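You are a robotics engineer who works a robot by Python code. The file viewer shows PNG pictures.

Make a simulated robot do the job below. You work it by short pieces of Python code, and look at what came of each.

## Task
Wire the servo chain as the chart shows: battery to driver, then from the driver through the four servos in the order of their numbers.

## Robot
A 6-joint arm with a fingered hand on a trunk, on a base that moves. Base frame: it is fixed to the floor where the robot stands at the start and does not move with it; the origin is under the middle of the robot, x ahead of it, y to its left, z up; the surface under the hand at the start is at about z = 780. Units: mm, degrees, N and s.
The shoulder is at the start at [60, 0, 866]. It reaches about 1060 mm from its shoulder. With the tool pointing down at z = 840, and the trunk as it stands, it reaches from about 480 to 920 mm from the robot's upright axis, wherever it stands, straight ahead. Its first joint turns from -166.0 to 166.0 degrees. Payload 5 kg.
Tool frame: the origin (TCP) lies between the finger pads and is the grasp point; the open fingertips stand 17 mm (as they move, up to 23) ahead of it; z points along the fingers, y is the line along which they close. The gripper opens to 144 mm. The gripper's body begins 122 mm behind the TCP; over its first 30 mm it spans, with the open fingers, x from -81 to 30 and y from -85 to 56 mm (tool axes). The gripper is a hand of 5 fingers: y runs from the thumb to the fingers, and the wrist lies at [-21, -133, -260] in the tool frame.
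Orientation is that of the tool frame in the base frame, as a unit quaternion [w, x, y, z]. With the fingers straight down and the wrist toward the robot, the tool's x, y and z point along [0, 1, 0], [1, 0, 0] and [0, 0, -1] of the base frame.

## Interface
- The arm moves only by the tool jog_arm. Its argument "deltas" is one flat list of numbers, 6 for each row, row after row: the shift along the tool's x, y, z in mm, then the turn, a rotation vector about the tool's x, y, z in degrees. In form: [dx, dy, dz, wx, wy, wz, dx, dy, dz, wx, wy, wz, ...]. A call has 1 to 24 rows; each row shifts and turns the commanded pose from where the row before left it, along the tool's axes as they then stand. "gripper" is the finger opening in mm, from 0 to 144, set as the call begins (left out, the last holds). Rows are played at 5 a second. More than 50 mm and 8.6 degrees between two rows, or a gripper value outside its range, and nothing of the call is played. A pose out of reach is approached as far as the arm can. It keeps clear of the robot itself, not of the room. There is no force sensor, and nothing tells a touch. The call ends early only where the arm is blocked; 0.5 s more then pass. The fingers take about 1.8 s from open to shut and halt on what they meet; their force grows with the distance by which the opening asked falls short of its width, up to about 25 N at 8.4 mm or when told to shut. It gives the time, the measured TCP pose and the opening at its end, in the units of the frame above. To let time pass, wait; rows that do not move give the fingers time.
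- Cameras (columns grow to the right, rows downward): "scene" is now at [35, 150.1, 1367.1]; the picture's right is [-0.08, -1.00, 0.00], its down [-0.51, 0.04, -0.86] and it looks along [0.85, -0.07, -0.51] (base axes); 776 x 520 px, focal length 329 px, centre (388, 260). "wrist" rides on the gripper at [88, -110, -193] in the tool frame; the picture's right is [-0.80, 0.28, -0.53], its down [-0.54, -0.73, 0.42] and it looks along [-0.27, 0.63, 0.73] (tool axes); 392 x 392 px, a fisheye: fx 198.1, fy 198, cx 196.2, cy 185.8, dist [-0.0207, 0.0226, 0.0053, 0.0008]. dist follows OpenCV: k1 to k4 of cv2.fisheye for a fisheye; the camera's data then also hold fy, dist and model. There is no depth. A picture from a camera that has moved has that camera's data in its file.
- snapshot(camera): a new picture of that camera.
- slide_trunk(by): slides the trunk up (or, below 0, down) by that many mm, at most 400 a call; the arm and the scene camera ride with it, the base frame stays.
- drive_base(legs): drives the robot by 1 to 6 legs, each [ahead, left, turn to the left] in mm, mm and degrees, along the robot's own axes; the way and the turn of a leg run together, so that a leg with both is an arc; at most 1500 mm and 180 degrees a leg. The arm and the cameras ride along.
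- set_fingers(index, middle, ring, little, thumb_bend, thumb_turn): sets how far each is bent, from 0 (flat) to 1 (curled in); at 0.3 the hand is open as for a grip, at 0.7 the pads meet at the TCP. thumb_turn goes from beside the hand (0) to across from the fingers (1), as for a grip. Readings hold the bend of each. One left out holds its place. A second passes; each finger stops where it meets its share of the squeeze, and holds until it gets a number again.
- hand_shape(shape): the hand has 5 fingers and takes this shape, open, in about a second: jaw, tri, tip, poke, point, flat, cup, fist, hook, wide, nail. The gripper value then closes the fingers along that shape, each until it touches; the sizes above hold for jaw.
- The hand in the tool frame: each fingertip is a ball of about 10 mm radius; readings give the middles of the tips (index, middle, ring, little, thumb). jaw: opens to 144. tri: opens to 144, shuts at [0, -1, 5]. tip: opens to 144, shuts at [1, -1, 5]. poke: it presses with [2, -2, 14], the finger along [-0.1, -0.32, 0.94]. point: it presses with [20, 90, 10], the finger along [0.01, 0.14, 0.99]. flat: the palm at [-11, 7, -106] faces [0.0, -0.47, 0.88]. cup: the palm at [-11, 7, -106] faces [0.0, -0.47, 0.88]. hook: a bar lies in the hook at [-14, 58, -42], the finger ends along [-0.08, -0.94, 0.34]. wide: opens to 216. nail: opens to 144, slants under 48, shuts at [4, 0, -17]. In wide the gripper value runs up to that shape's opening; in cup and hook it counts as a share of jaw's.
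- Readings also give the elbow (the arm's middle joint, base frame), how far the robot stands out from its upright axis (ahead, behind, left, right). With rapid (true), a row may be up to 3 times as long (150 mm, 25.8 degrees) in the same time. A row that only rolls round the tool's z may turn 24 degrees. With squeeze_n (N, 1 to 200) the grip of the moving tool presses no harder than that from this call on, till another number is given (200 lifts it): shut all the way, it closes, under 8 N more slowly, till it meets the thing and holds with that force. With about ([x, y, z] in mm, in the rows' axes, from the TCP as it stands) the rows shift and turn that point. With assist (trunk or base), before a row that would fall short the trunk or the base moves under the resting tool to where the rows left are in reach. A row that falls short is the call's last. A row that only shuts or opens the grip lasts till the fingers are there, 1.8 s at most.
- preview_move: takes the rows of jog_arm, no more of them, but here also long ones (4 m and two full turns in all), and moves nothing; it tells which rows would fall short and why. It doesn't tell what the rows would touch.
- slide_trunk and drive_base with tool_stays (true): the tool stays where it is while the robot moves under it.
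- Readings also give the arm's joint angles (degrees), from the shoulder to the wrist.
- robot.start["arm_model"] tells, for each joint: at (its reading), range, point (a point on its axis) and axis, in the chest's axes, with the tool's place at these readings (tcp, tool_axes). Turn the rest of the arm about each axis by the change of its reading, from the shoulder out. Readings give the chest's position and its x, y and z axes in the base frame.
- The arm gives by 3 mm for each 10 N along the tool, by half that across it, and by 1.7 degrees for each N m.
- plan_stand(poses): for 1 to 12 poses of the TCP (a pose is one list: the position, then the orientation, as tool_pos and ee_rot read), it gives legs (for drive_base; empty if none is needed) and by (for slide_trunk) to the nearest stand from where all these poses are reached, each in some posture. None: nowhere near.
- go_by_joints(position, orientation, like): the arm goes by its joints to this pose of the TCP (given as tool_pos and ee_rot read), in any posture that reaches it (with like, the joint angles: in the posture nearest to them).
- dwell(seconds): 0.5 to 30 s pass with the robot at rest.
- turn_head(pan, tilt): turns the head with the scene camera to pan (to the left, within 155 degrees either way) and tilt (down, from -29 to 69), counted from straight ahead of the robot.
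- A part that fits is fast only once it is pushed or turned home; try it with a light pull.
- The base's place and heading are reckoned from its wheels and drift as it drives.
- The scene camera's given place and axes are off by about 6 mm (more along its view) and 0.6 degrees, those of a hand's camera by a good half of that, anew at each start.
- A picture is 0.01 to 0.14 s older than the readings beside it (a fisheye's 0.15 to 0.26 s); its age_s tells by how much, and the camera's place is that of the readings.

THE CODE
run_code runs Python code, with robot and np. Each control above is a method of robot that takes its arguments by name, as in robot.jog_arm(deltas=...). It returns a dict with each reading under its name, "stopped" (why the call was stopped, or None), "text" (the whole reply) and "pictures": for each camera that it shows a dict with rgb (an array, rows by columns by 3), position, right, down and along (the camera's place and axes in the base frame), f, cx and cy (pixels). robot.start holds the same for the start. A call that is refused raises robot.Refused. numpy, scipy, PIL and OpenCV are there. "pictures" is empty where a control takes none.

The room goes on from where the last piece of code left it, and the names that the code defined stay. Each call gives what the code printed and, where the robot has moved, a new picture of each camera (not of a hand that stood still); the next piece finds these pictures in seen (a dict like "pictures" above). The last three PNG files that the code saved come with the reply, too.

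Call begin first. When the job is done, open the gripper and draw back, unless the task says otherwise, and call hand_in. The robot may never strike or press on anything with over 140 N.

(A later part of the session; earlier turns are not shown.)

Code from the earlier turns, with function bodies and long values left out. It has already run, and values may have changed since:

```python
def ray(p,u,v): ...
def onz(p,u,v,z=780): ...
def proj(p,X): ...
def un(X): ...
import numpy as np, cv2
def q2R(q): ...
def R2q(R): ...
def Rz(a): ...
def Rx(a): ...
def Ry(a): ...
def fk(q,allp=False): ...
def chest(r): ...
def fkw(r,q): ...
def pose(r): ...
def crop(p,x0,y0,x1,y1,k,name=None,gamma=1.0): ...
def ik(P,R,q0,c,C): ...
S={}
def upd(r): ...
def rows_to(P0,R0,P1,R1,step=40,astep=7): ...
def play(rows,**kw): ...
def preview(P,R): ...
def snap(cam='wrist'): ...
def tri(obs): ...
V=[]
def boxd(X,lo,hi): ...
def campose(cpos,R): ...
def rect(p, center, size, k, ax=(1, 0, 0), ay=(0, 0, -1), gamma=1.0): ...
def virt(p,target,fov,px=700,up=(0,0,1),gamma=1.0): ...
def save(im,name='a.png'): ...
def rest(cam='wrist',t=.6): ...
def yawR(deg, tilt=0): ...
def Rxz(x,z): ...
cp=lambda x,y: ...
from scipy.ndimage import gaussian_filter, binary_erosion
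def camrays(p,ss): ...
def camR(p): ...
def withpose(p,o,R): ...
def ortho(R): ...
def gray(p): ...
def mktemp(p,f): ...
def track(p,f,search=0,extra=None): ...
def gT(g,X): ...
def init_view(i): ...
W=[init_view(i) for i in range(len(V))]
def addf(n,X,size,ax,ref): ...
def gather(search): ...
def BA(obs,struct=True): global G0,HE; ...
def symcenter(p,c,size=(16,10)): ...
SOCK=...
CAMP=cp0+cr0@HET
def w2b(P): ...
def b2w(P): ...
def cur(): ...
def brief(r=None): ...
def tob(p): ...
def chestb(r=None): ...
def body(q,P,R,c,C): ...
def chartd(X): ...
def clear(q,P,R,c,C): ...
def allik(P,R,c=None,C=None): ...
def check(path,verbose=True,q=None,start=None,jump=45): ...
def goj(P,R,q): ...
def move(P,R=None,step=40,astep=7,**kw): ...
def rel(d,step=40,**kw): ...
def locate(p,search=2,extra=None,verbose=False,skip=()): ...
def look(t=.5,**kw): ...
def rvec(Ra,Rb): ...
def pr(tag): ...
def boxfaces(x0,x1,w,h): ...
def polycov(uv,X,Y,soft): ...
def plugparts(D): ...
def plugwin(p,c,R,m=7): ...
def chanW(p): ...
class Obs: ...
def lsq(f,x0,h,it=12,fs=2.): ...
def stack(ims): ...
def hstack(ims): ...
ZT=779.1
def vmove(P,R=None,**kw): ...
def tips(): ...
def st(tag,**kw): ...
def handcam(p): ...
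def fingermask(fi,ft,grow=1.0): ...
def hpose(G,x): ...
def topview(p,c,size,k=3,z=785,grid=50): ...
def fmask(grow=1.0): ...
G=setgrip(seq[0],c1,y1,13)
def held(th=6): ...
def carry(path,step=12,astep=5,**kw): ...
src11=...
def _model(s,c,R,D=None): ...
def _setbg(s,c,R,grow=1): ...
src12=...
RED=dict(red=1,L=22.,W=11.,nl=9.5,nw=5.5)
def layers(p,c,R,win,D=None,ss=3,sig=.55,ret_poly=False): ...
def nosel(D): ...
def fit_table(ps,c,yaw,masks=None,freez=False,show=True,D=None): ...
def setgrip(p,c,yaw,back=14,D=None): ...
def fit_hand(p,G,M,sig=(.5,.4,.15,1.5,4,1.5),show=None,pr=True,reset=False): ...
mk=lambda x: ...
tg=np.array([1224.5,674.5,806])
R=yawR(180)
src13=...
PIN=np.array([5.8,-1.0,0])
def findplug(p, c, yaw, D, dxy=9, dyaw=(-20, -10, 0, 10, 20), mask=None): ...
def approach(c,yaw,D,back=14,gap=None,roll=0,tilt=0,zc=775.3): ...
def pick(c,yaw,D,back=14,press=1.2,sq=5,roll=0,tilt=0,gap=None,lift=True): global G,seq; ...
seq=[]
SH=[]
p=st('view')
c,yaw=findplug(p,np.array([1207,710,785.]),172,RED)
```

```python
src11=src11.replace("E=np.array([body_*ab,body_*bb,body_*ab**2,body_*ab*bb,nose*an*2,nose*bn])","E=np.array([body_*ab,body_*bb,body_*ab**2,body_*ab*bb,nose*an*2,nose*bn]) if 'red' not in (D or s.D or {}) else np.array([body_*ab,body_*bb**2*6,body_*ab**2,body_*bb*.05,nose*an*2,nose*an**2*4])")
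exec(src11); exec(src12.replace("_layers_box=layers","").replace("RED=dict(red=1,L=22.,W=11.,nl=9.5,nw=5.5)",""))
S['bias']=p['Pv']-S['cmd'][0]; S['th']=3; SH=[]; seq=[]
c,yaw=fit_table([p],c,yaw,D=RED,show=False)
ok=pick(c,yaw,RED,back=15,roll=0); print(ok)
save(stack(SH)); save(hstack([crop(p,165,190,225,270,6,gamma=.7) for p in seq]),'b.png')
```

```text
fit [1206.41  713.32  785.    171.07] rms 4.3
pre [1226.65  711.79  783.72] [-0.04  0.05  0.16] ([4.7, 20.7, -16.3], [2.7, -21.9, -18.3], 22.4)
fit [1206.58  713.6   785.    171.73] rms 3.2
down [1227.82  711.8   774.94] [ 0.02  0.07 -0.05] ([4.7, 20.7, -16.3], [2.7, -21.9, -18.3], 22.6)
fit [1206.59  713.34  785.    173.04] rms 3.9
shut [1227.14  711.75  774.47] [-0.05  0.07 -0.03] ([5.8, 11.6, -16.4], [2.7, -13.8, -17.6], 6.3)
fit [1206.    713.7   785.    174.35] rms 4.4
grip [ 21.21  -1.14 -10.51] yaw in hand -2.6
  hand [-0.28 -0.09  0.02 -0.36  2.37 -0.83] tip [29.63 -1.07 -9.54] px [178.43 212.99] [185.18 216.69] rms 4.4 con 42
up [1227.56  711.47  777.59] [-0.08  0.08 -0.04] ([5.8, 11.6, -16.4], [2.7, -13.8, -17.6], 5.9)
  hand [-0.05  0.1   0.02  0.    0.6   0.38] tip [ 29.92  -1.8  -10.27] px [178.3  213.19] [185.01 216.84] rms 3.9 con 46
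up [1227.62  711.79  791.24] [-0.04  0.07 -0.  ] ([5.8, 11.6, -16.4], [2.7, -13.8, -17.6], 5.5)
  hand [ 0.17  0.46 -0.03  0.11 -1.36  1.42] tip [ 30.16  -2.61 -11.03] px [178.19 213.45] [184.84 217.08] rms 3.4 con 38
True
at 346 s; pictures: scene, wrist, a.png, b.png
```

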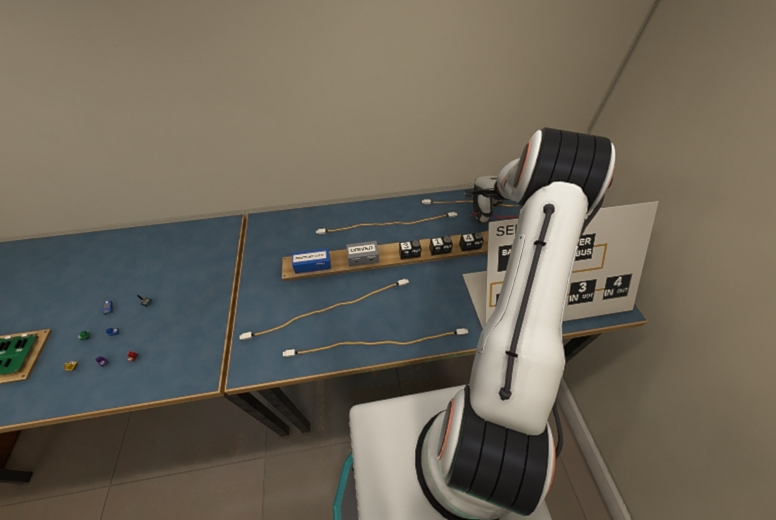

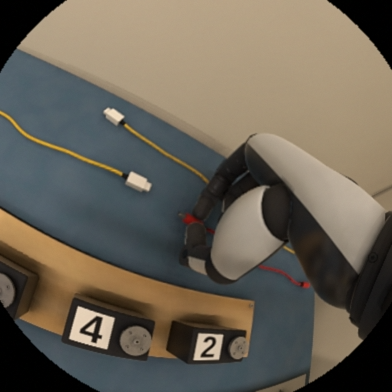

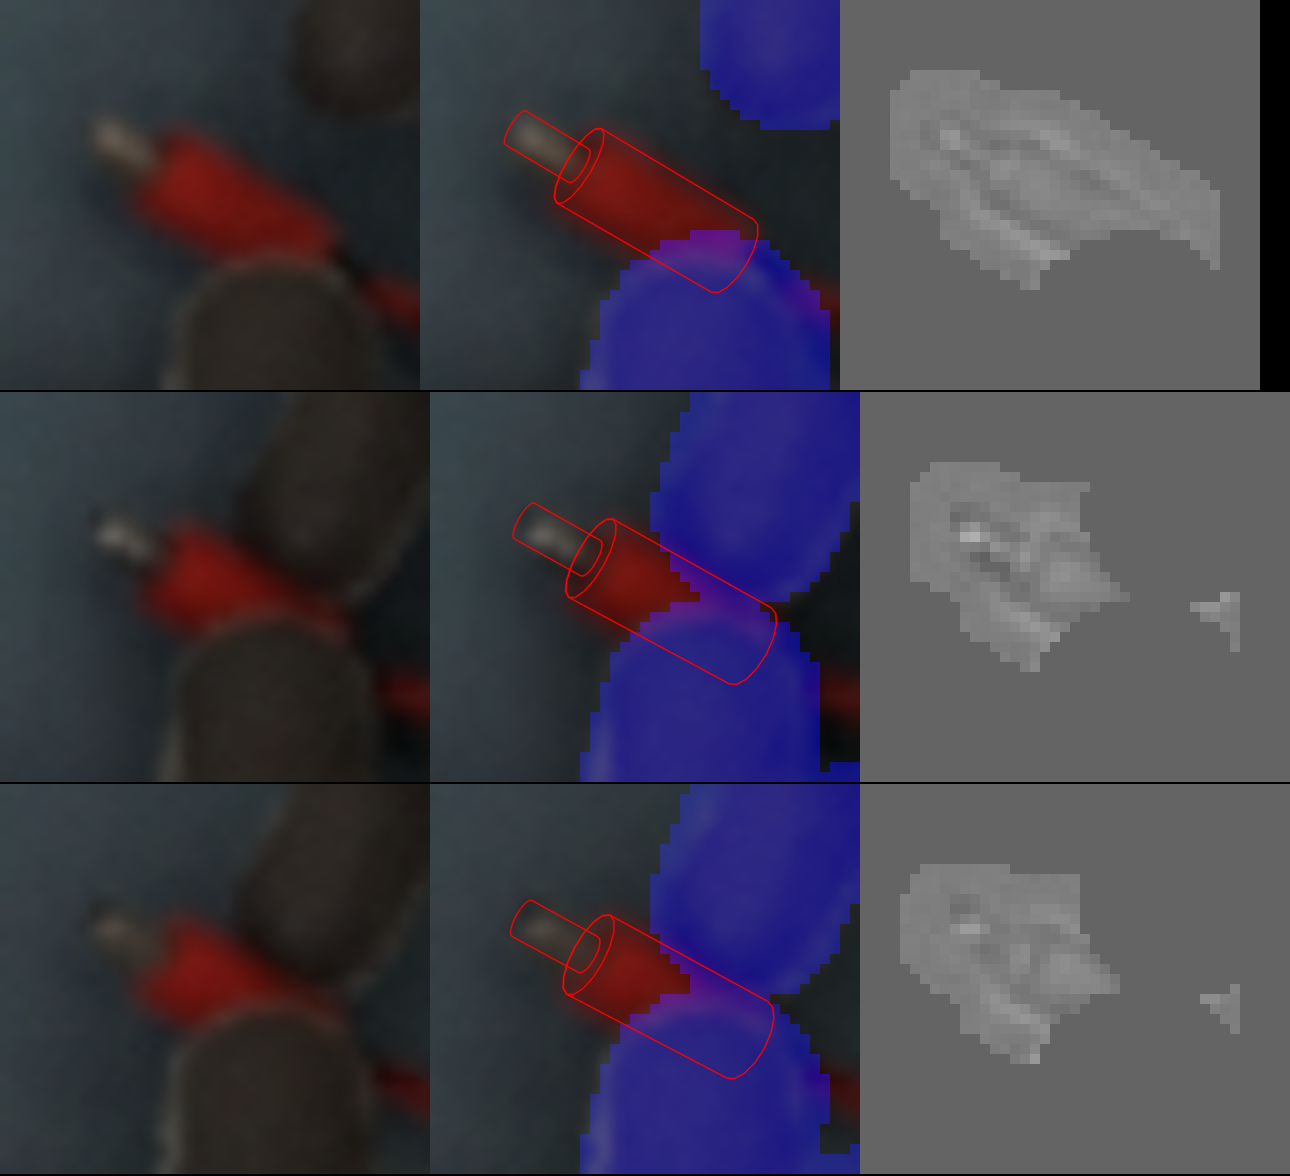

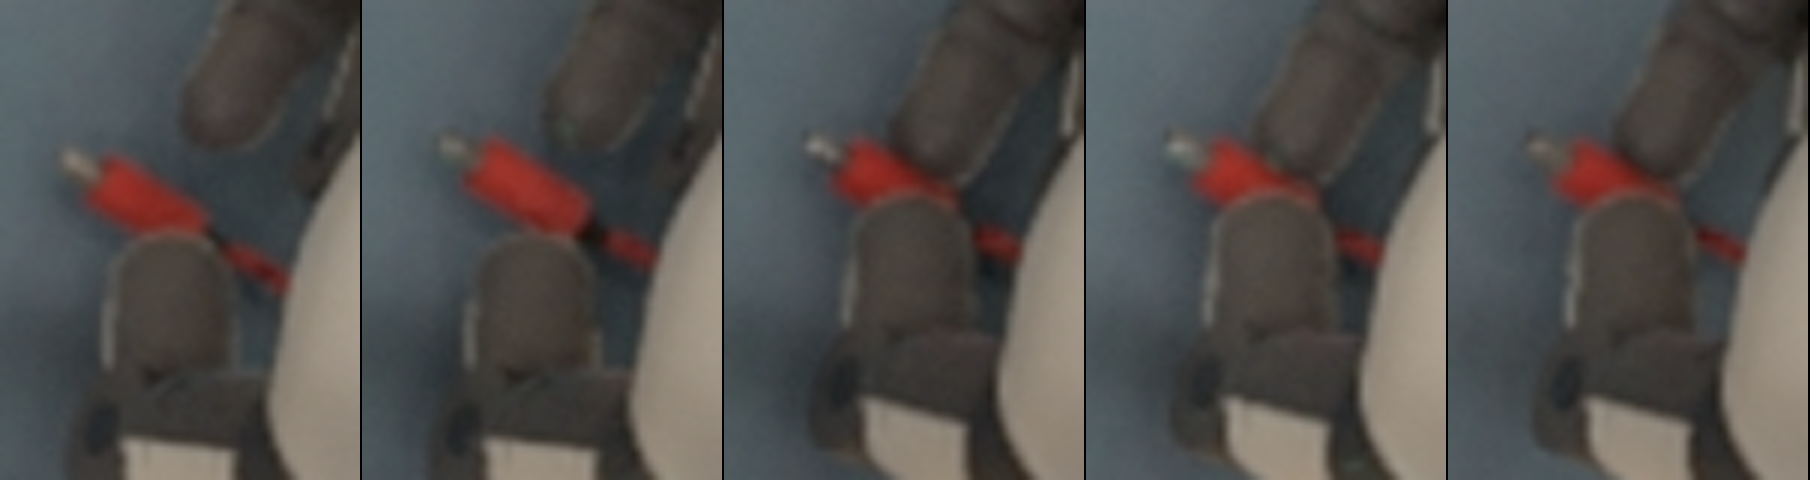

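```python
seq=[]; SH=[]
path=[((1200,705,860),yawR(175)),((1050,695,960),yawR(180)),((900,690,1050),yawR(180)),((840,680,1130),yawR(180))]
check(path+[((800,520,1130),yawR(150)),((620,520,1130),yawR(110))])
for P,R in path:
    if not carry([(P,R)],step=16): break
    p=st('c'); fit_hand(p,G,G['M'])
save(hstack([crop(p,165,190,225,270,6,gamma=.7) for p in seq]),'b.png')
```

```text
[1200.  705.  860.] q [ 27.  42.  88.  35.  23. -62.] err 0.0 jump 9
  [1050.  695.  960.] q [ 14.  26.  98.  17.  25. -39.] err 0.0 jump 7
  [ 900.  690. 1050.] q [ -2.  17.  98. -11.  33.  -5.] err 0.0 jump 10
  [ 840.  680. 1130.] q [ -8.  13.  91. -20.  46.   1.] err 0.0 jump 7
  [ 800.  520. 1130.] q [-27.  -5. 112. -56.  67.  55.] err 0.0 jump 17
  [ 620.  520. 1130.] q [-45.  28.  70. -75. 122.  74.] err 0.0 jump 12
  {'table': (108, 'knuckles'), 'board': (70, 'palm'), 'wall': (78, 'knuckles'), 'rwall': (272, 'knuckles'), 'chart': (84, 'fore')} True
c [1200.1   703.85  859.99] [-0.11 -0.15  0.06] ([5.8, 11.6, -16.4], [2.7, -13.8, -17.6], 5.5)
  hand [ 0.21 -0.02  0.   -0.02 -2.64  2.93] tip [ 30.19  -2.75 -11.59] px [178.35 213.38] [184.99 216.89] rms 3.9 con 27
c [1049.38  694.42  960.57] [-0.07 -0.02  0.02] ([5.8, 11.6, -16.4], [2.7, -13.8, -17.6], 5.5)
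  hand [-1.87 -1.05  0.08 -0.71  4.34  2.39] tip [27.9  -1.35 -8.78] px [179.32 214.2 ] [186.27 217.42] rms 11.9 con 20
c [ 901.22  689.1  1050.23] [-0.13 -0.11 -0.05] ([5.8, 11.6, -16.4], [2.7, -13.8, -17.6], 5.5)
  hand [-2.600e-01  2.000e-01  1.000e-02  4.000e-02 -1.627e+01  7.640e+00] tip [ 28.99  -4.86 -17.24] px [181.05 213.9 ] [186.74 217.31] rms 6.8 con 26
c [ 839.49  677.22 1128.19] [-0.11 -0.24 -0.13] ([5.8, 11.6, -16.4], [2.7, -13.8, -17.6], 5.5)
  hand [-0.14  0.88 -0.06  0.48 -2.1  -2.14] tip [ 29.9   -1.54 -11.31] px [178.83 212.7 ] [185.27 216.77] rms 8.7 con 20
at 361 s; pictures: scene, wrist, b.png
```

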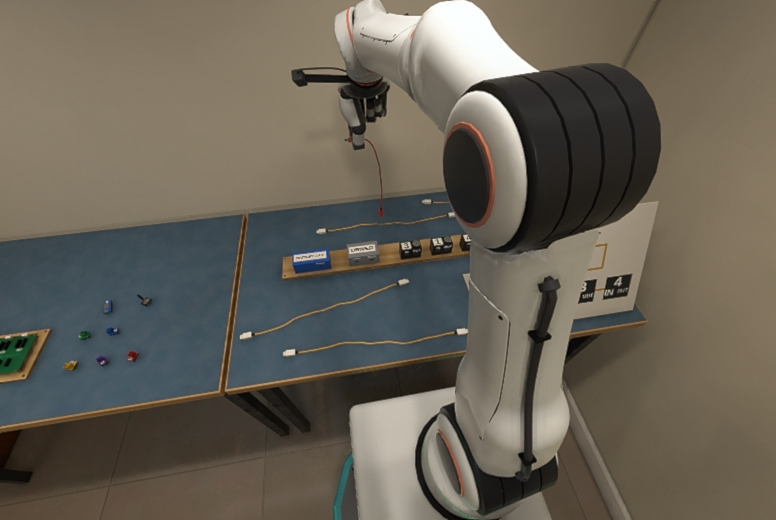

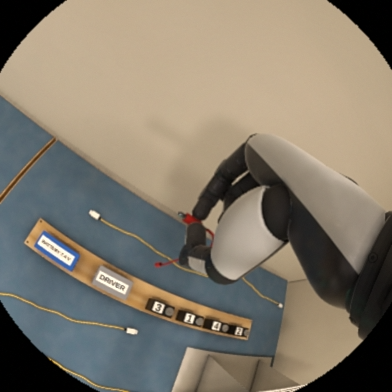

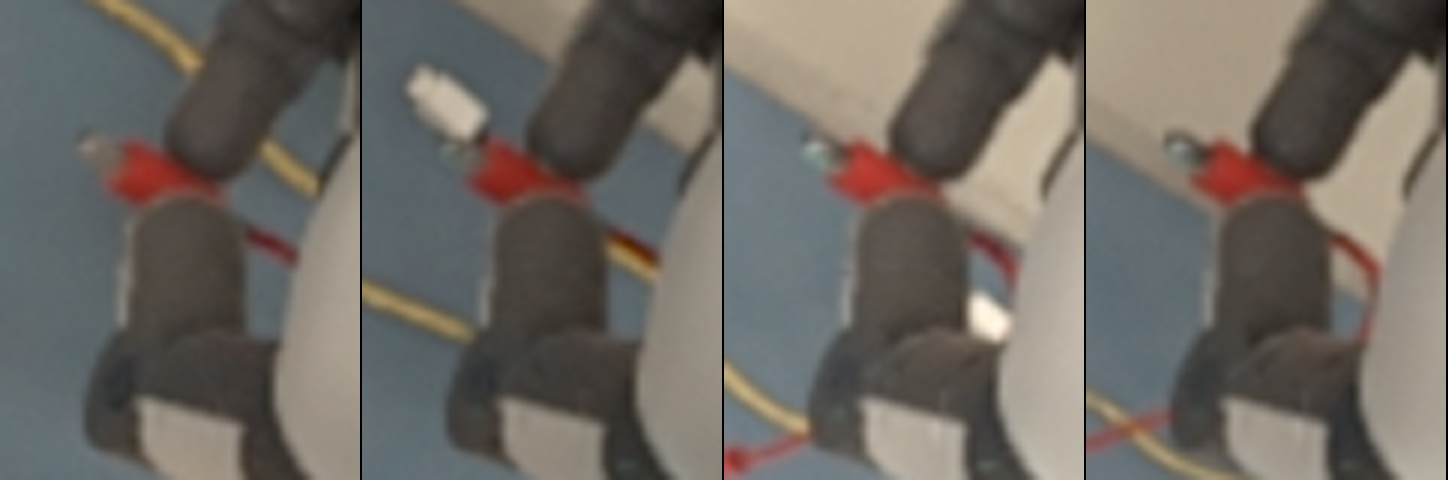

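```python
ps=snap('scene'); pw=seq[-1]
X,e=tri([(ps,(381,216)),(pw,(155.5,265.5))]); print(X,e,X-pw['Pv'])
seq=[]
path=[((760,600,1130),yawR(160)),((570,570,1110),yawR(125))]
if carry(path,step=16):
    upd(robot.dwell(seconds=1.5)); p=st('c'); brief()
```

```text
[885.73548521 667.19042327 906.10763679] [[-1.1, 0.6], [1.7, 0.3]] [  46.24129793  -10.02969828 -222.07764677]
c [ 567.    567.6  1109.67] [-0.19 -0.01  0.11] ([5.8, 11.6, -16.4], [2.7, -13.8, -17.6], 5.5)
t 368.4 P [ 567.   567.1 1108.2] q [-45.6, 34.7, 0.0, 62.6, -71.8, 110.5, 67.4] gap 5.5 stop None
at 369 s; pictures: scene, wrist
```

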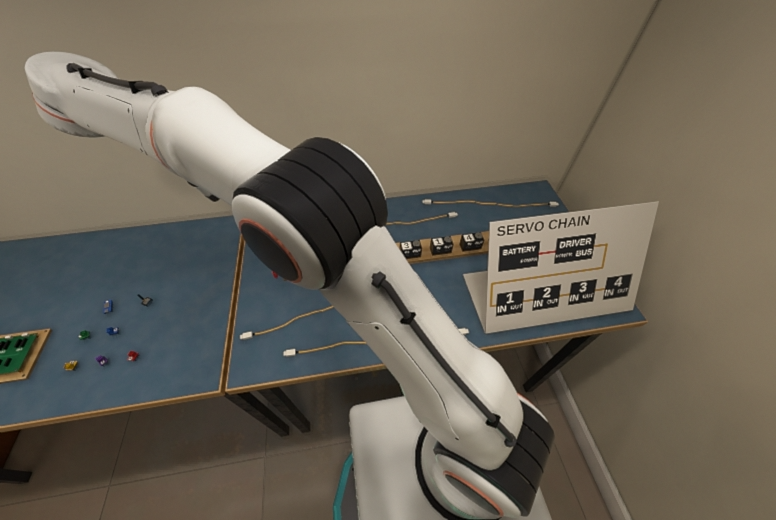

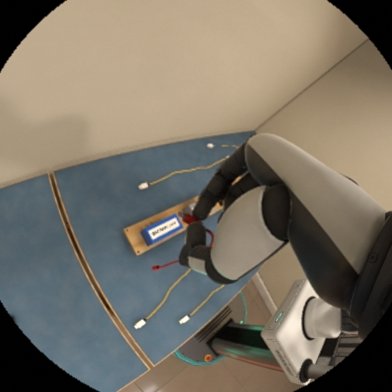

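```python
seq=[]
path=[((570,522,1030),yawR(135)),((580,520,1000),yawR(135)),((640,518,965),yawR(135)),((720,512,905),yawR(125)),((775,505,850),yawR(110)),((800,505,815),yawR(90))]
for P,R in path:
    if not carry([(P,R)],step=12): break
    p=st('c')
SH=[]; fit_hand(p,G,G['M'],show=SH,reset=True)
save(hstack([crop(p,60,130,260,392,1.5,gamma=.7) for p in seq]),'b.png'); save(stack(SH))
```

```text
c [ 570.07  520.86 1028.68] [-0.1  -0.2  -0.09] ([5.8, 11.6, -16.4], [2.7, -13.8, -17.6], 5.5)
c [579.37 517.55 999.17] [-0.1  -0.23 -0.08] ([5.8, 11.6, -16.4], [2.7, -13.8, -17.6], 5.5)
c [638.88 516.16 964.68] [-0.18 -0.21 -0.02] ([4.7, 12.0, -17.6], [2.7, -13.8, -17.6], 5.5)
c [719.42 510.1  904.73] [ 0.14 -0.24 -0.03] ([4.7, 12.0, -17.6], [2.7, -13.8, -17.6], 5.5)
c [773.41 502.77 848.9 ] [-0.11 -0.14 -0.03] ([4.7, 12.0, -17.6], [2.7, -13.8, -17.6], 5.4)
c [799.07 503.58 813.03] [-0.11 -0.01  0.09] ([4.7, 12.0, -17.6], [2.7, -13.8, -17.6], 5.4)
  hand [ 0.29 -0.21  0.06 -0.71  4.34 -0.94] tip [30.09 -0.91 -8.76] px [177.81 212.88] [184.66 216.5 ] rms 7.2 con 20
at 384 s; pictures: scene, wrist, b.png, a.png
```

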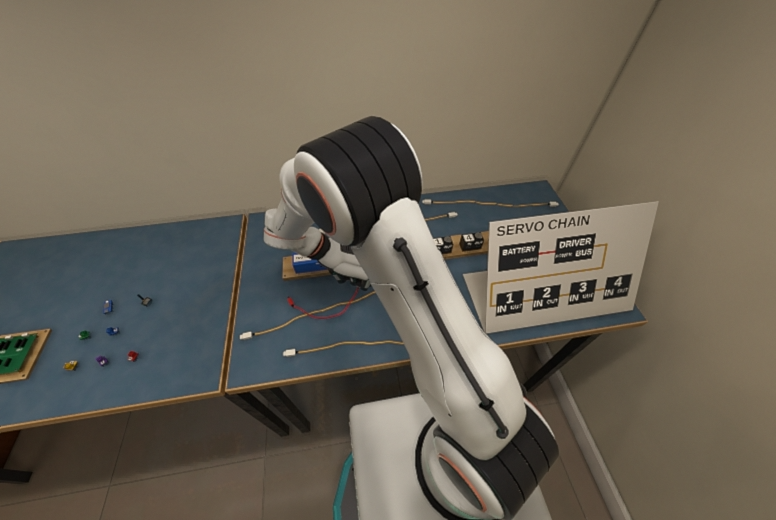

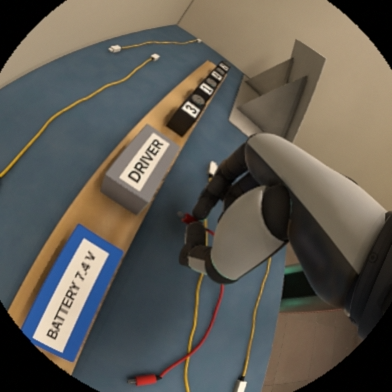

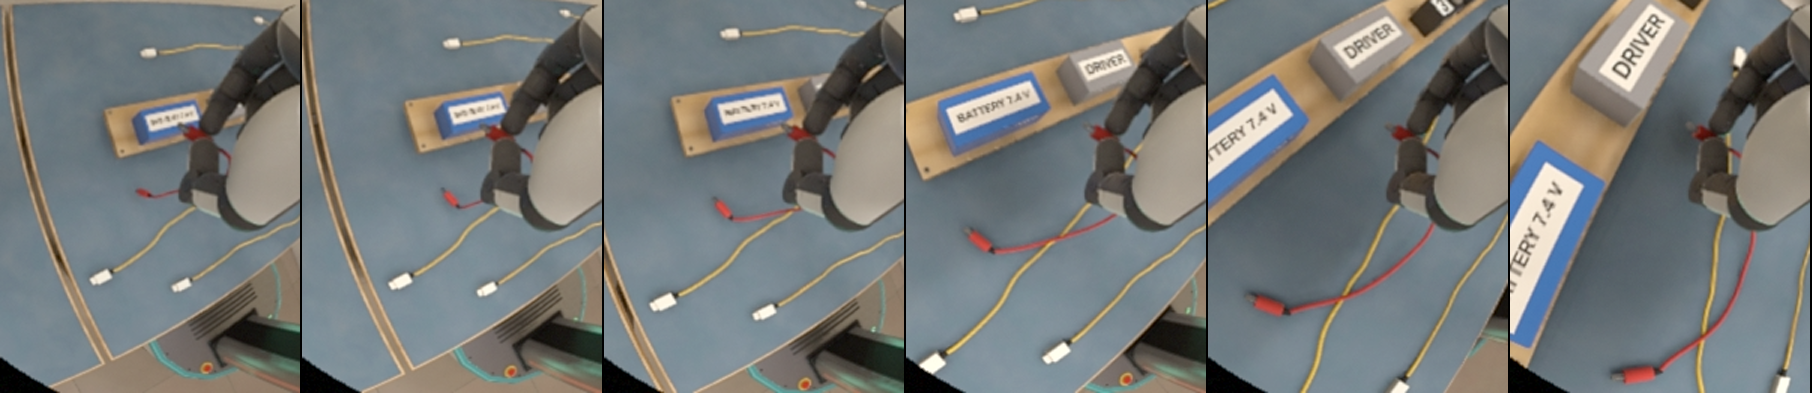

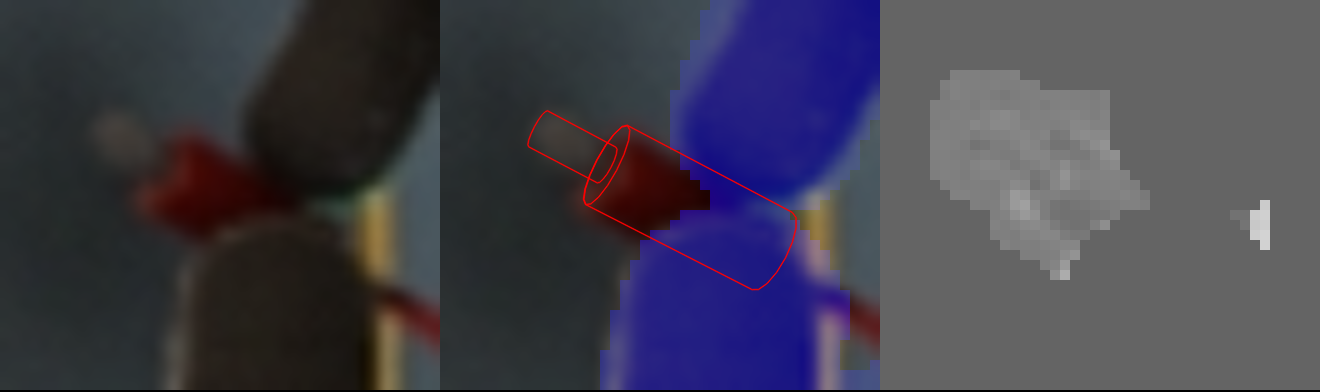

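```python
src14='''
def tipat(px,z):
    d=ray(handcam(V[0]),*px); return CAMP+d*(z-CAMP[2])/d[2]
def goal(sock,depth,off=(0,0),yaw=90,pitch=0,roll=0):
    Rp=Rz(yaw)@Ry(pitch)@Rx(roll); R=Rp@G['R'].T
    tip=SOCK[sock]+np.array([off[0],0,off[1]])+Rp[:,0]*depth
    return tip-R@G['T'],R
def tiperr(p,sock): return p['Pv']+p['Rv']@G['T']-SOCK[sock]
def servo(sock,depth,tol=.35,n=5,step=4,**kw):
    P,R=goal(sock,depth,**kw); off=kw.get('off',(0,0)); want=P+R@G['T']-SOCK[sock]
    vmove(P,R,step=step,astep=3)
    for i in range(n):
        p=look(); e=tiperr(p,sock)-want
        if max(abs(e[0]),abs(e[2]))<tol and abs(e[1])<1 or i==n-1: break
        S['bias']=S['bias']+e*(.9 if np.abs(e).max()>1.2 else .6); vmove(P,R,step=step)
    seq.append(p); print('depth',depth,'tip',tiperr(p,sock).round(2),'rot',rvec(p['Rv'],R).round(2),'tries',i,'nf',p['nf'],tips())
    return p
def push(sock,depths,**kw):
    for d in depths:
        P,R=goal(sock,d,**kw); vmove(P,R,step=1); p=look(); seq.append(p)
        print('depth',d,'tip',tiperr(p,sock).round(2),'rot',rvec(p['Rv'],R).round(2),tips())
def strip(ps,name='b.png',k=7,gamma=.6,win=(165,195,215,245)): 
    ims=[crop(p,*win,k,gamma=gamma) for p in ps]
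    save(stack([hstack(ims[i:i+5]) for i in range(0,len(ims),5)]),name)
'''
exec(src14)
G['T']=tipat((178.1,213.15),-10.3); print(G['T'])
S['bias']=p['Pv']-S['cmd'][0]; seq=[]
servo('DP',-14,tol=.6,step=8); servo('DP',-2)
strip(seq)
```

```text
[ 30.15074806  -1.9117672  -10.3       ]
depth -14 tip [ -0.46 -13.19   0.19] rot [-0.15  0.15  0.1 ] tries 1 nf 8 ([5.4, 10.2, -16.3], [2.7, -13.8, -17.6], 5.8)
depth -2 tip [ 0.07 -2.18 -0.17] rot [-0.11  0.13  0.11] tries 4 nf 7 ([5.4, 10.2, -16.3], [2.7, -13.8, -17.6], 5.8)
at 393 s; pictures: scene, wrist, b.png
```

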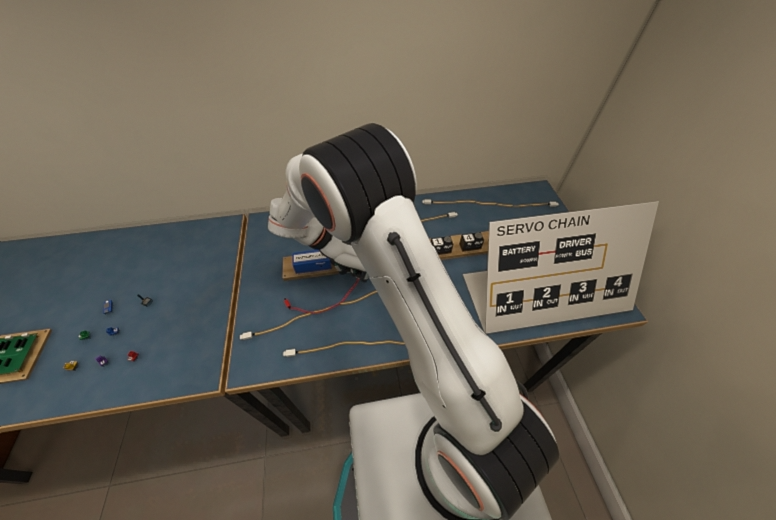

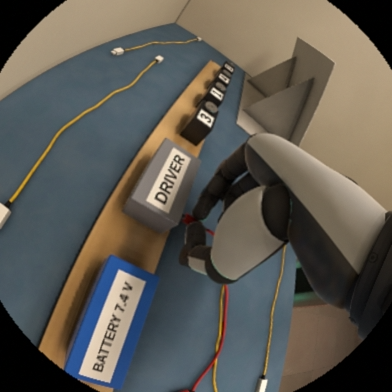

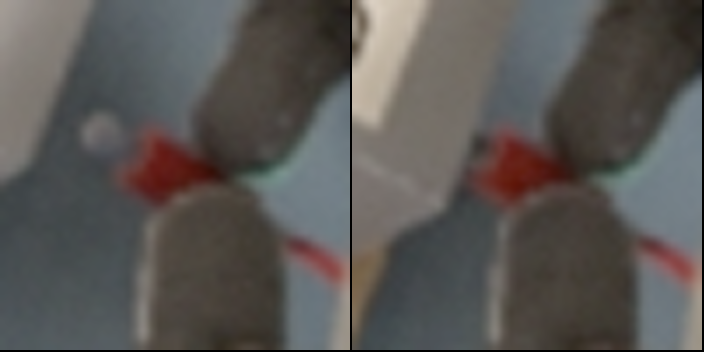

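```python
src15='''
def shift(p0,p1,win,ch=None):
    x0,y0,x1,y1=win
    f=ch or (lambda p:np.log(gray(p)+15))
    a=gaussian_filter(f(p0),.7); b=gaussian_filter(f(p1),.7).astype(np.float32)
    gy,gx=np.gradient(a); Y,X=np.mgrid[y0:y1,x0:x1]; sl=np.s_[y0:y1,x0:x1]
    A_=np.stack([a[sl].ravel(),np.ones(X.size),gx[sl].ravel(),gy[sl].ravel(),(X-X.mean()).ravel(),(Y-Y.mean()).ravel()],1); d=np.zeros(2)
    for i in range(15):
        y=cv2.remap(b,(X+d[0]).astype(np.float32),(Y+d[1]).astype(np.float32),cv2.INTER_CUBIC).ravel()
        co=np.linalg.lstsq(A_,y,rcond=None)[0]; d+=np.clip(-co[2:4]/max(co[0],.3),-.5,.5)
    return d
def push(sock,depths,ref=None,lim=.9,**kw):
    ref=ref or seq[-1]
    for d in depths:
        P,R=goal(sock,d,**kw); vmove(P,R,step=1); p=look(); seq.append(p); e=tiperr(p,sock)
        si=shift(ref,p,(192,204,212,220)); stt=shift(ref,p,(188,224,210,244))
        print('depth',d,'tip',e.round(2),'rot',rvec(p['Rv'],R).round(2),'index',si.round(2),'thumb',stt.round(2),tips())
        if d-e[1]>2.2 or max(np.abs(si).max(),np.abs(stt).max())>lim: print('resistance'); return False
    return True
'''
exec(src15)
seq=seq[-1:]; ref=seq[0]
push('DP',[-1,0,1,2,3],ref)
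strip(seq)
```

```text
depth -1 tip [ 0.13 -1.31 -0.3 ] rot [-0.11  0.12  0.12] index [0.01 0.01] thumb [-0.02  0.08] ([5.4, 10.2, -16.3], [2.7, -13.8, -17.6], 5.8)
depth 0 tip [ 0.23 -0.55 -0.22] rot [-0.16  0.15  0.11] index [-0.01 -0.  ] thumb [-0.05  0.12] ([5.4, 10.2, -16.3], [2.7, -13.8, -17.6], 5.8)
depth 1 tip [ 0.39  1.23 -0.44] rot [-0.04  0.15  0.12] index [-0.03 -0.05] thumb [-0.   0.2] ([5.4, 10.2, -16.3], [2.7, -13.8, -17.6], 5.8)
depth 2 tip [ 0.35  1.25 -0.44] rot [-0.03  0.15  0.13] index [-0.02 -0.01] thumb [-0.04  0.16] ([5.4, 10.2, -16.3], [2.7, -13.8, -17.6], 5.8)
depth 3 tip [0.32 2.17 0.68] rot [-0.08  0.19  0.11] index [ 0.   -0.11] thumb [0.12 0.19] ([4.5, 11.9, -17.5], [2.7, -13.8, -17.6], 5.5)
at 398 s; pictures: scene, wrist, b.png
```

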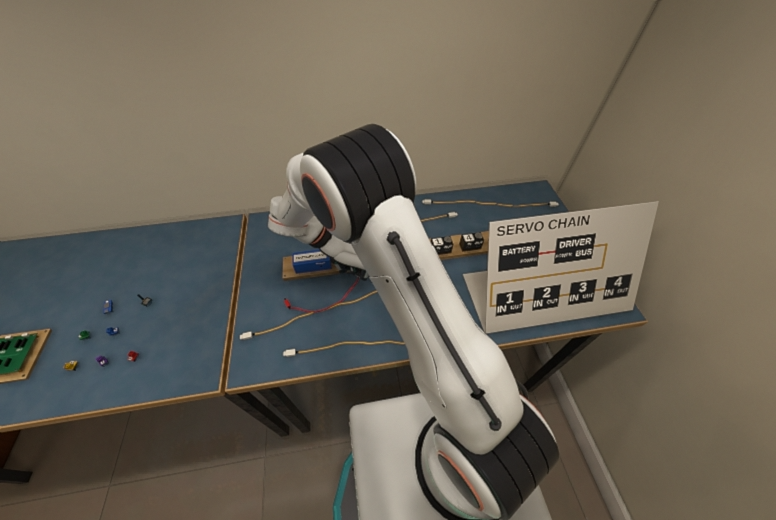

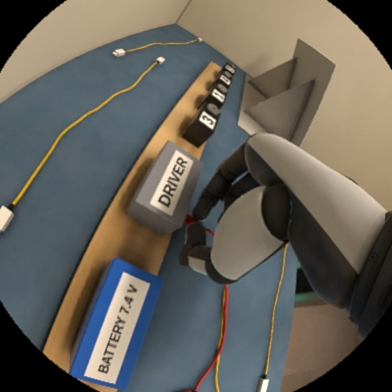

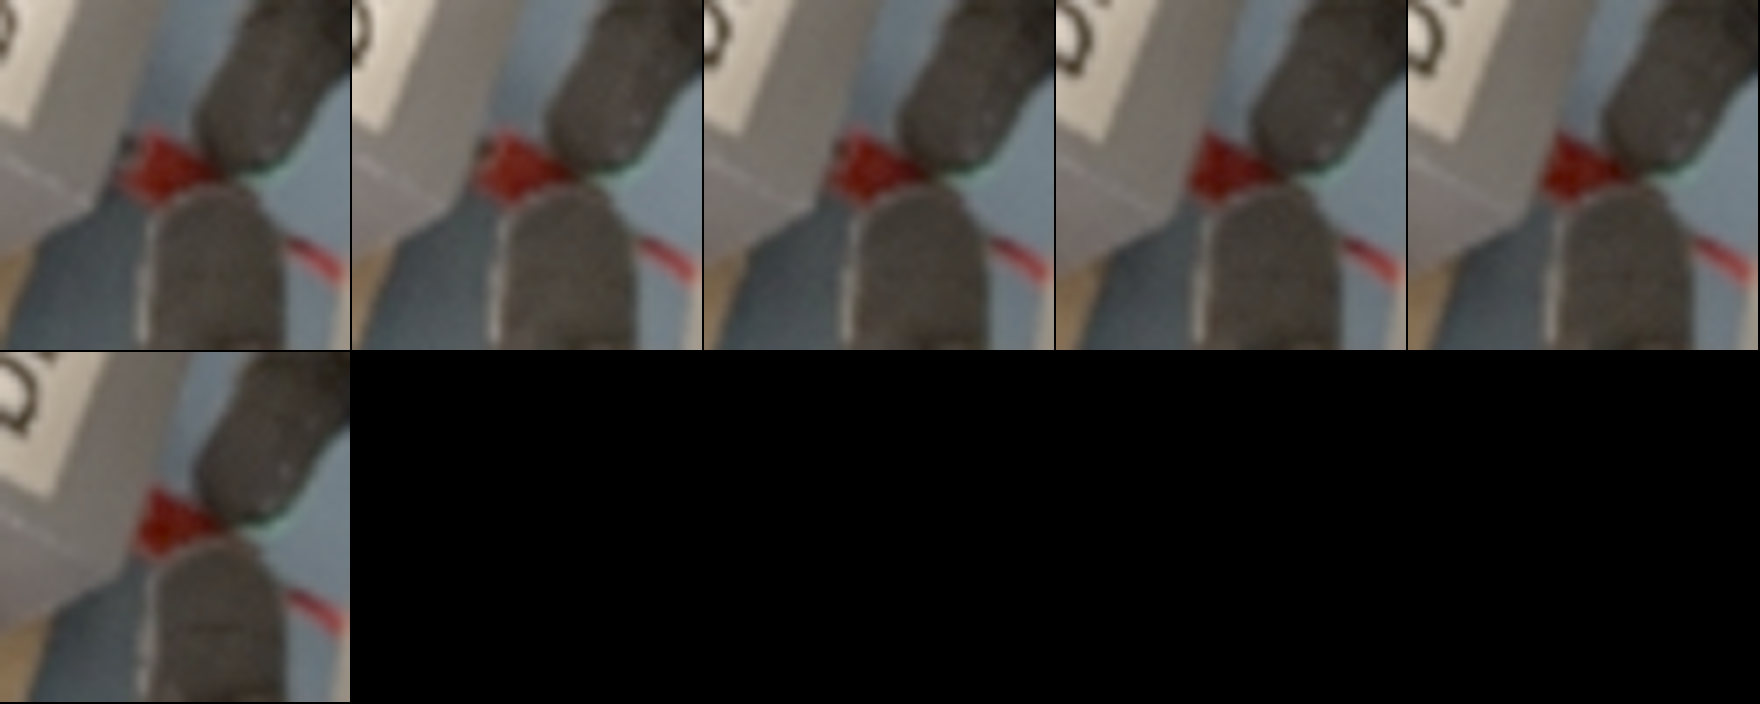

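```python
seq=seq[-1:]
push('DP',[4,5,6,7,8,9,10],ref)
strip(seq)
```

```text
depth 4 tip [0.38 2.53 0.64] rot [-0.06  0.18  0.12] index [ 0.01 -0.11] thumb [0.18 0.23] ([4.5, 11.9, -17.5], [2.7, -13.8, -17.6], 5.5)
depth 5 tip [0.39 2.78 0.73] rot [-0.07  0.21  0.11] index [-0.06 -0.08] thumb [0.2  0.22] ([4.5, 11.9, -17.5], [2.7, -13.8, -17.6], 5.5)
resistance
at 400 s; pictures: scene, wrist, b.png
```

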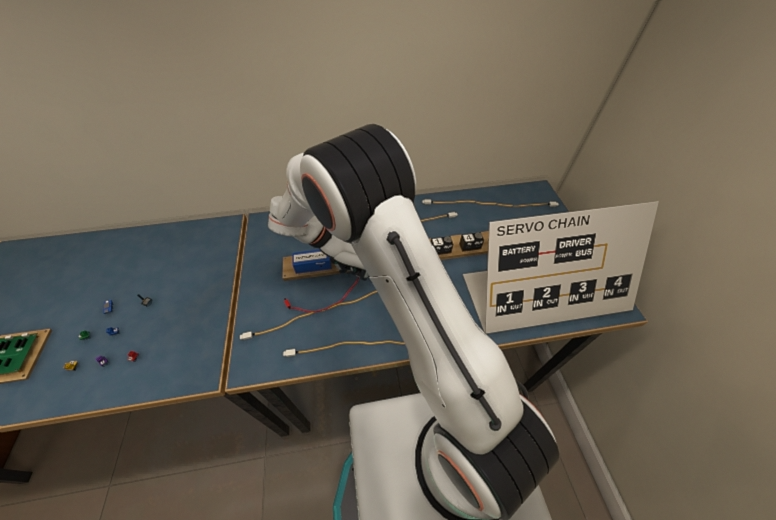

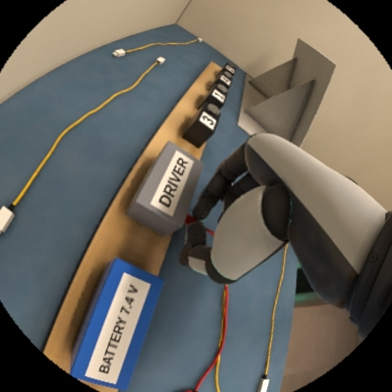

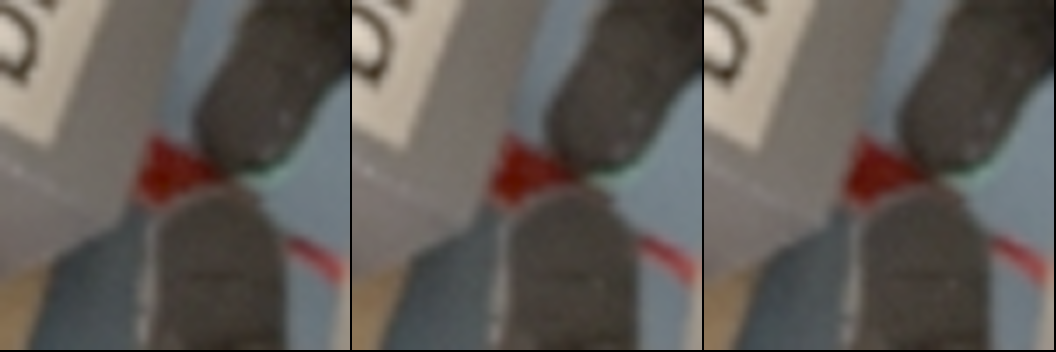

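```python
seq=[]
vmove(*goal('DP',-3),step=2); servo('DP',-14,tol=1,step=4)
SH=[]; fit_hand(seq[-1],G,G['M'],show=SH,sig=(2,.5,.15,1.5,4,1.5))
strip([ref,seq[-1]],k=14)
```

```text
depth -14 tip [  0.21 -13.56   0.25] rot [-0.05  0.17  0.1 ] tries 0 nf 8 ([4.9, 11.1, -17.1], [2.7, -13.8, -17.6], 5.6)
  hand [ 1.73  1.42 -0.04 -0.17  3.55 -3.11] tip [31.51 -1.73 -8.99] px [176.59 212.76] [183.34 216.68] rms 3.3 con 20
at 402 s; pictures: scene, wrist, b.png
```

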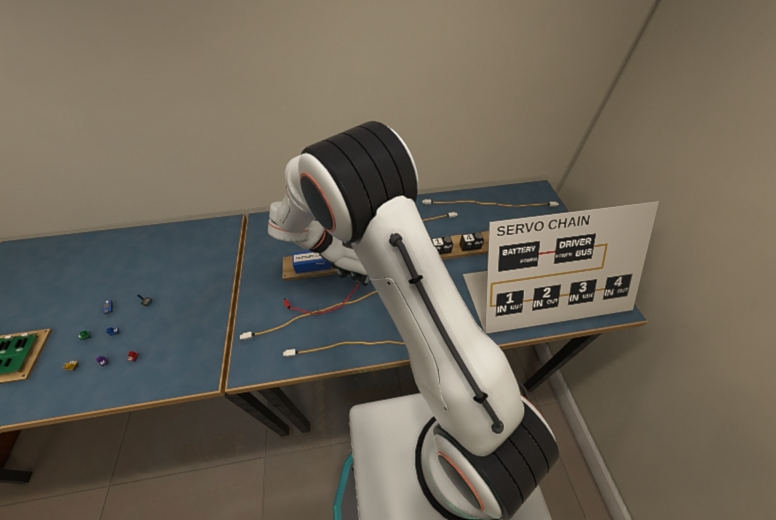

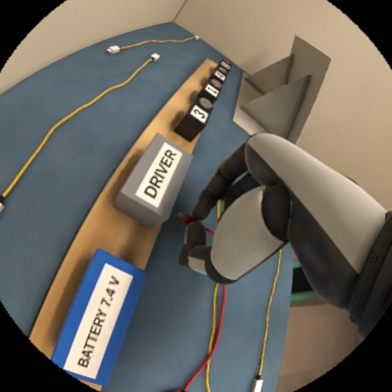

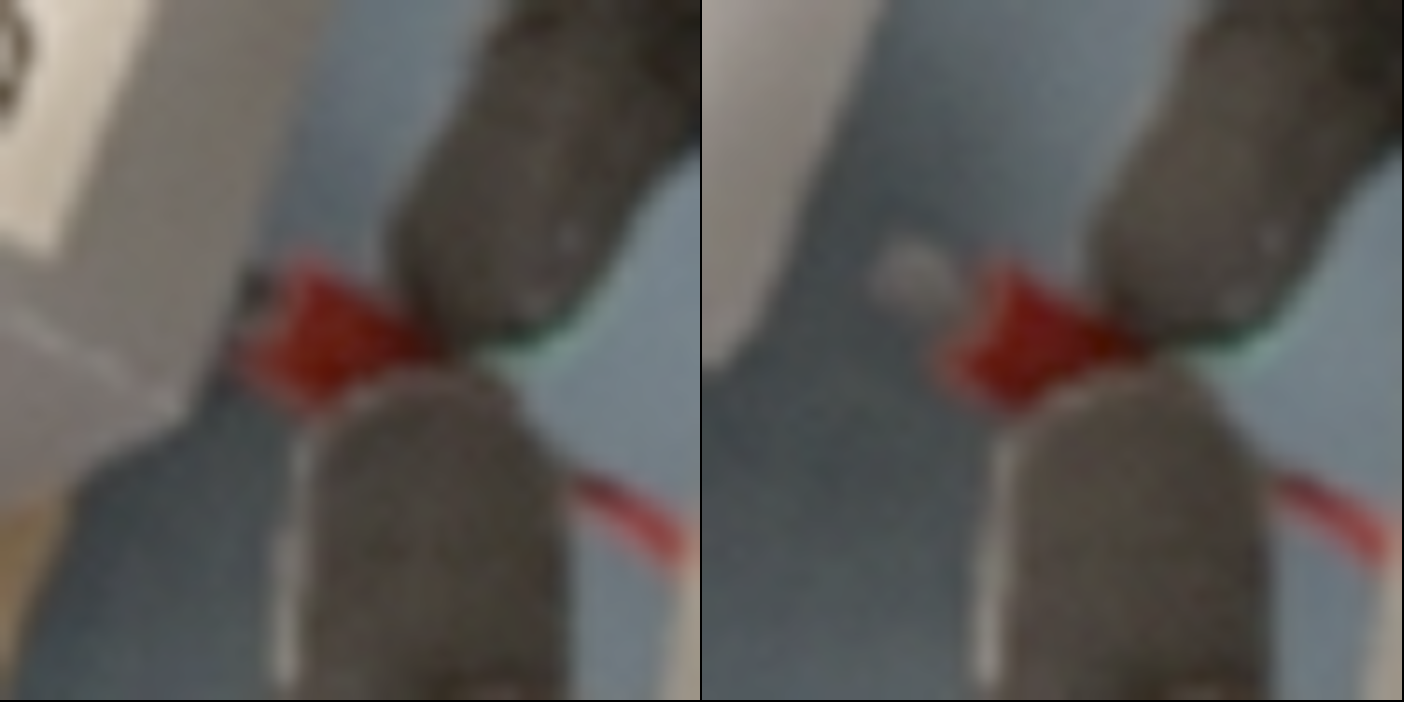

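```python
src15=src15.replace("def push(sock,depths,ref=None,lim=.9,**kw):","def push(sock,depths,ref=None,lim=.9,lag=2.2,**kw):").replace("d-e[1]>2.2","d-e[1]>lag"); exec(src15)
seq=[]; off=(0.2,0.6)
ref=servo('DP',-2,off=off)
push('DP',[0,1.5,3,4,5,6,7,8,9,10],ref,lag=3.6,off=off)
strip(seq)
```

```text
depth -2 tip [-0.08 -2.16  0.37] rot [-0.12  0.14  0.12] tries 1 nf 7 ([4.9, 11.1, -17.1], [2.7, -13.8, -17.6], 5.6)
depth 0 tip [-0.78 -0.21  0.42] rot [-0.04  0.15  0.12] index [ 0.01 -0.06] thumb [0.02 0.09] ([4.9, 11.1, -17.1], [2.7, -13.8, -17.6], 5.6)
depth 1.5 tip [-0.62  1.03  0.33] rot [-0.07  0.16  0.09] index [-0.05 -0.03] thumb [-0.01  0.48] ([4.9, 11.1, -17.1], [2.7, -13.8, -17.6], 5.6)
depth 3 tip [-0.39  2.48  0.37] rot [-0.03  0.16  0.1 ] index [-0.08 -0.04] thumb [0.08 0.54] ([4.9, 11.1, -17.1], [2.7, -13.8, -17.6], 5.6)
depth 4 tip [-0.18  3.51  0.51] rot [-0.1   0.16  0.1 ] index [-0.05 -0.16] thumb [0.18 0.53] ([4.9, 11.1, -17.1], [2.7, -13.8, -17.6], 5.5)
depth 5 tip [-0.9   3.7   0.58] rot [-0.1   0.18  0.08] index [-0.04 -0.14] thumb [0.13 0.52] ([4.9, 11.1, -17.1], [2.7, -13.8, -17.6], 5.5)
depth 6 tip [-0.64  4.52  0.57] rot [-0.03  0.14  0.08] index [-0.01 -0.07] thumb [0.12 0.5 ] ([4.9, 11.1, -17.1], [2.7, -13.8, -17.6], 5.5)
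depth 7 tip [-0.58  5.85  0.71] rot [-0.03  0.2   0.1 ] index [ 0.25 -0.17] thumb [-0.54  0.26] ([4.9, 11.9, -17.1], [4.3, -13.8, -17.8], 5.2)
depth 8 tip [-0.64  6.13  0.8 ] rot [-0.02  0.19  0.1 ] index [ 0.32 -0.32] thumb [-0.74  0.25] ([4.9, 11.9, -17.1], [4.3, -13.8, -17.8], 5.2)
depth 9 tip [-0.63  7.49  0.8 ] rot [-0.05  0.18  0.1 ] index [ 0.46 -0.4 ] thumb [-0.56  0.17] ([4.9, 11.9, -17.1], [4.3, -13.8, -17.8], 5.2)
depth 10 tip [0.12 8.84 1.09] rot [0.01 0.21 0.1 ] index [ 0.81 -0.73] thumb [-0.62  0.43] ([5.3, 11.9, -15.8], [4.3, -13.8, -17.8], 5.2)
at 415 s; pictures: scene, wrist, b.png
```

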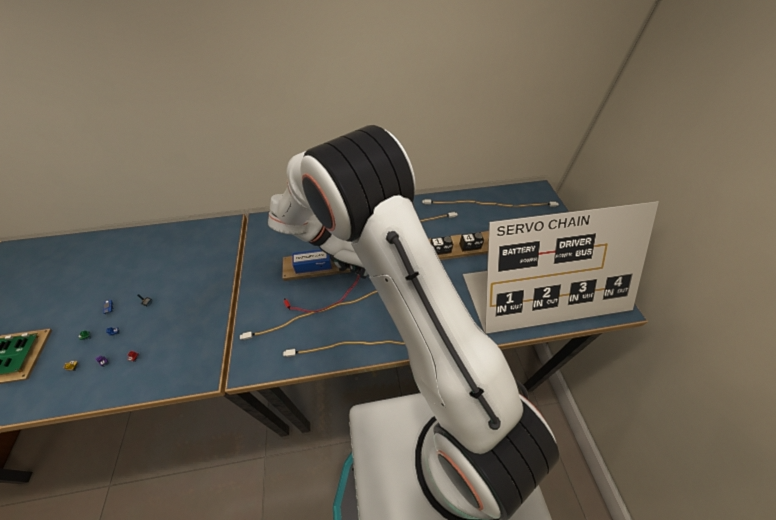

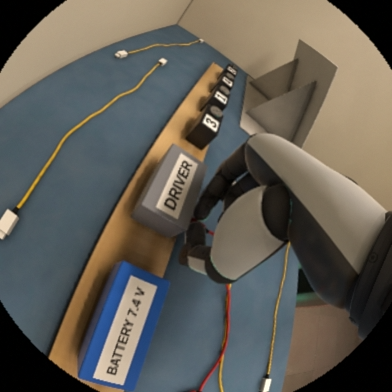

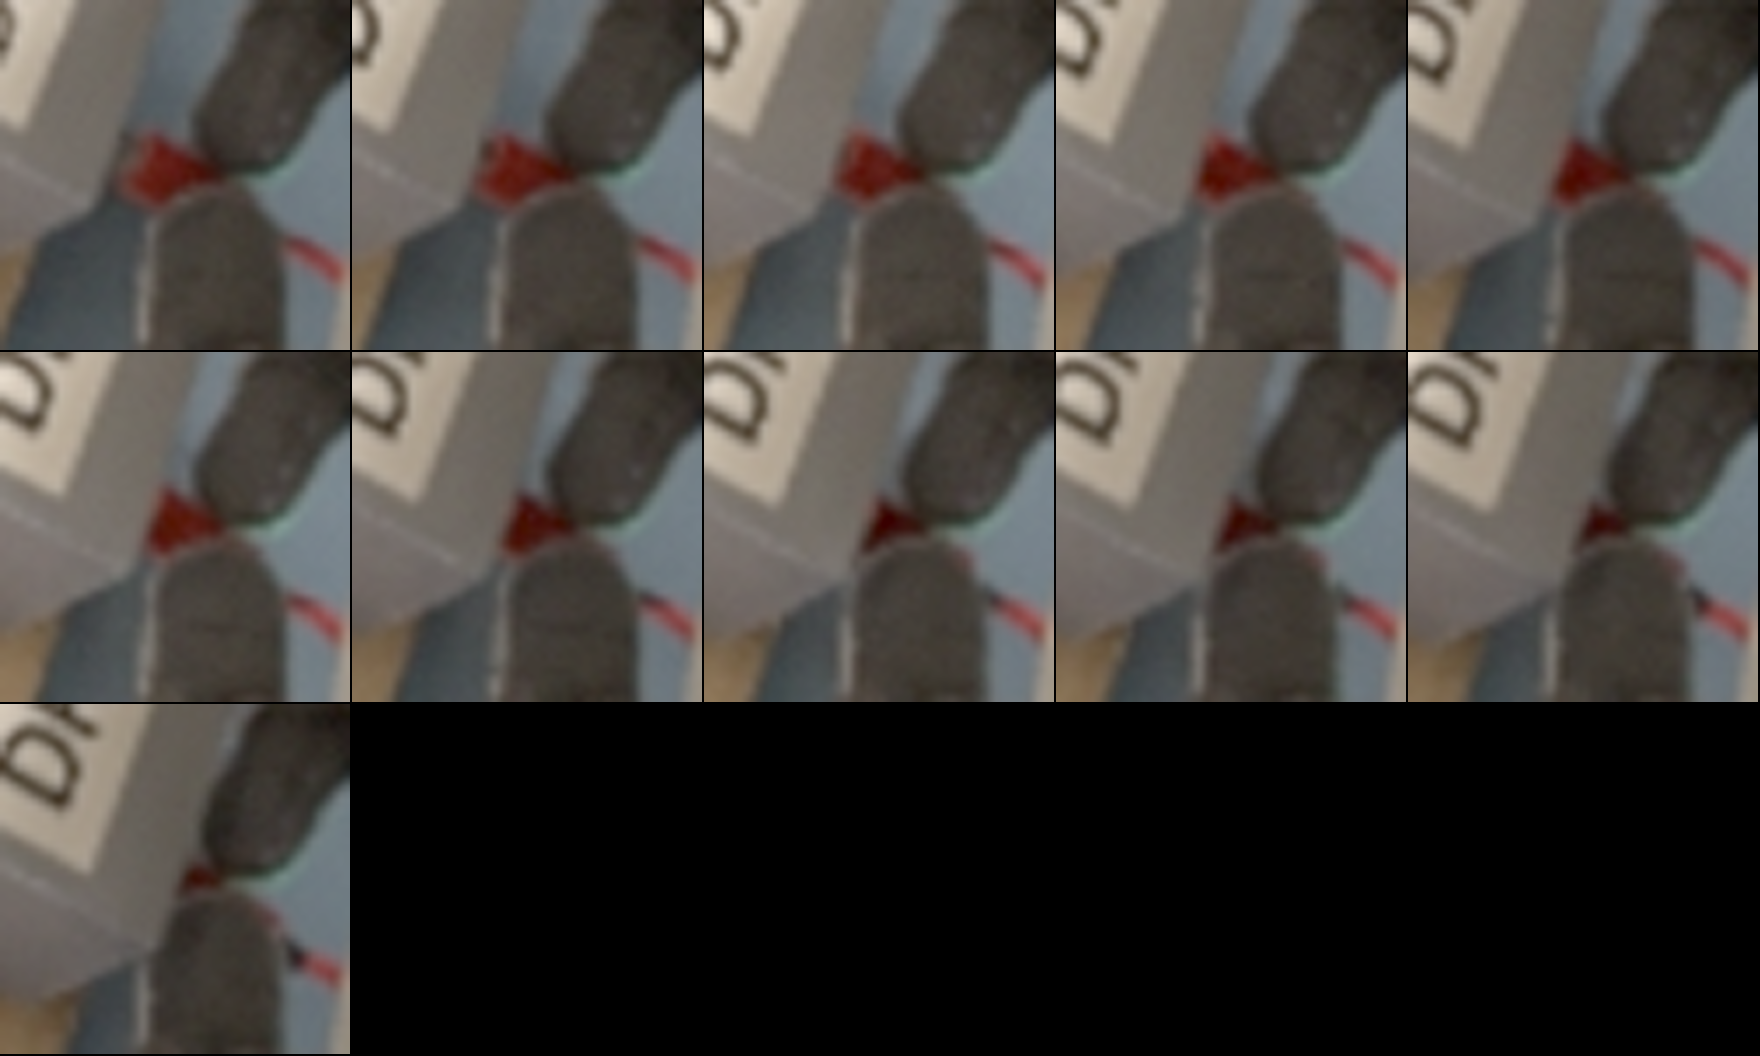

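```python
p=seq[-1]
im=crop(p,190,215,220,245,20,gamma=.6)
ims=[]
for q in (seq[0],seq[4],seq[-1]):
    im=rect(q,(803.87,540,815.9),(30,60),14,ay=(0,-1,0),gamma=.6)
    for n in range(515,570,5): cv2.line(im,(0,int((570-n)*14)),(20,int((570-n)*14)),(255,255,0),1); cv2.putText(im,str(n),(22,int((570-n)*14)+4),0,.4,(255,255,0),1)
    cv2.line(im,(210,0),(210,840),(0,255,0),1); ims.append(im)
save(hstack(ims))
im=rect(pw if False else W[28],(1225,673.8,785),(60,20),14,ay=(0,-1,0),gamma=.6); 
for u in range(1200,1255,5): cv2.line(im,(int((u-1195)*14),0),(int((u-1195)*14),20),(255,255,0),1)
save(im,'b.png')
```

```text
at 415 s; pictures: a.png, b.png
```

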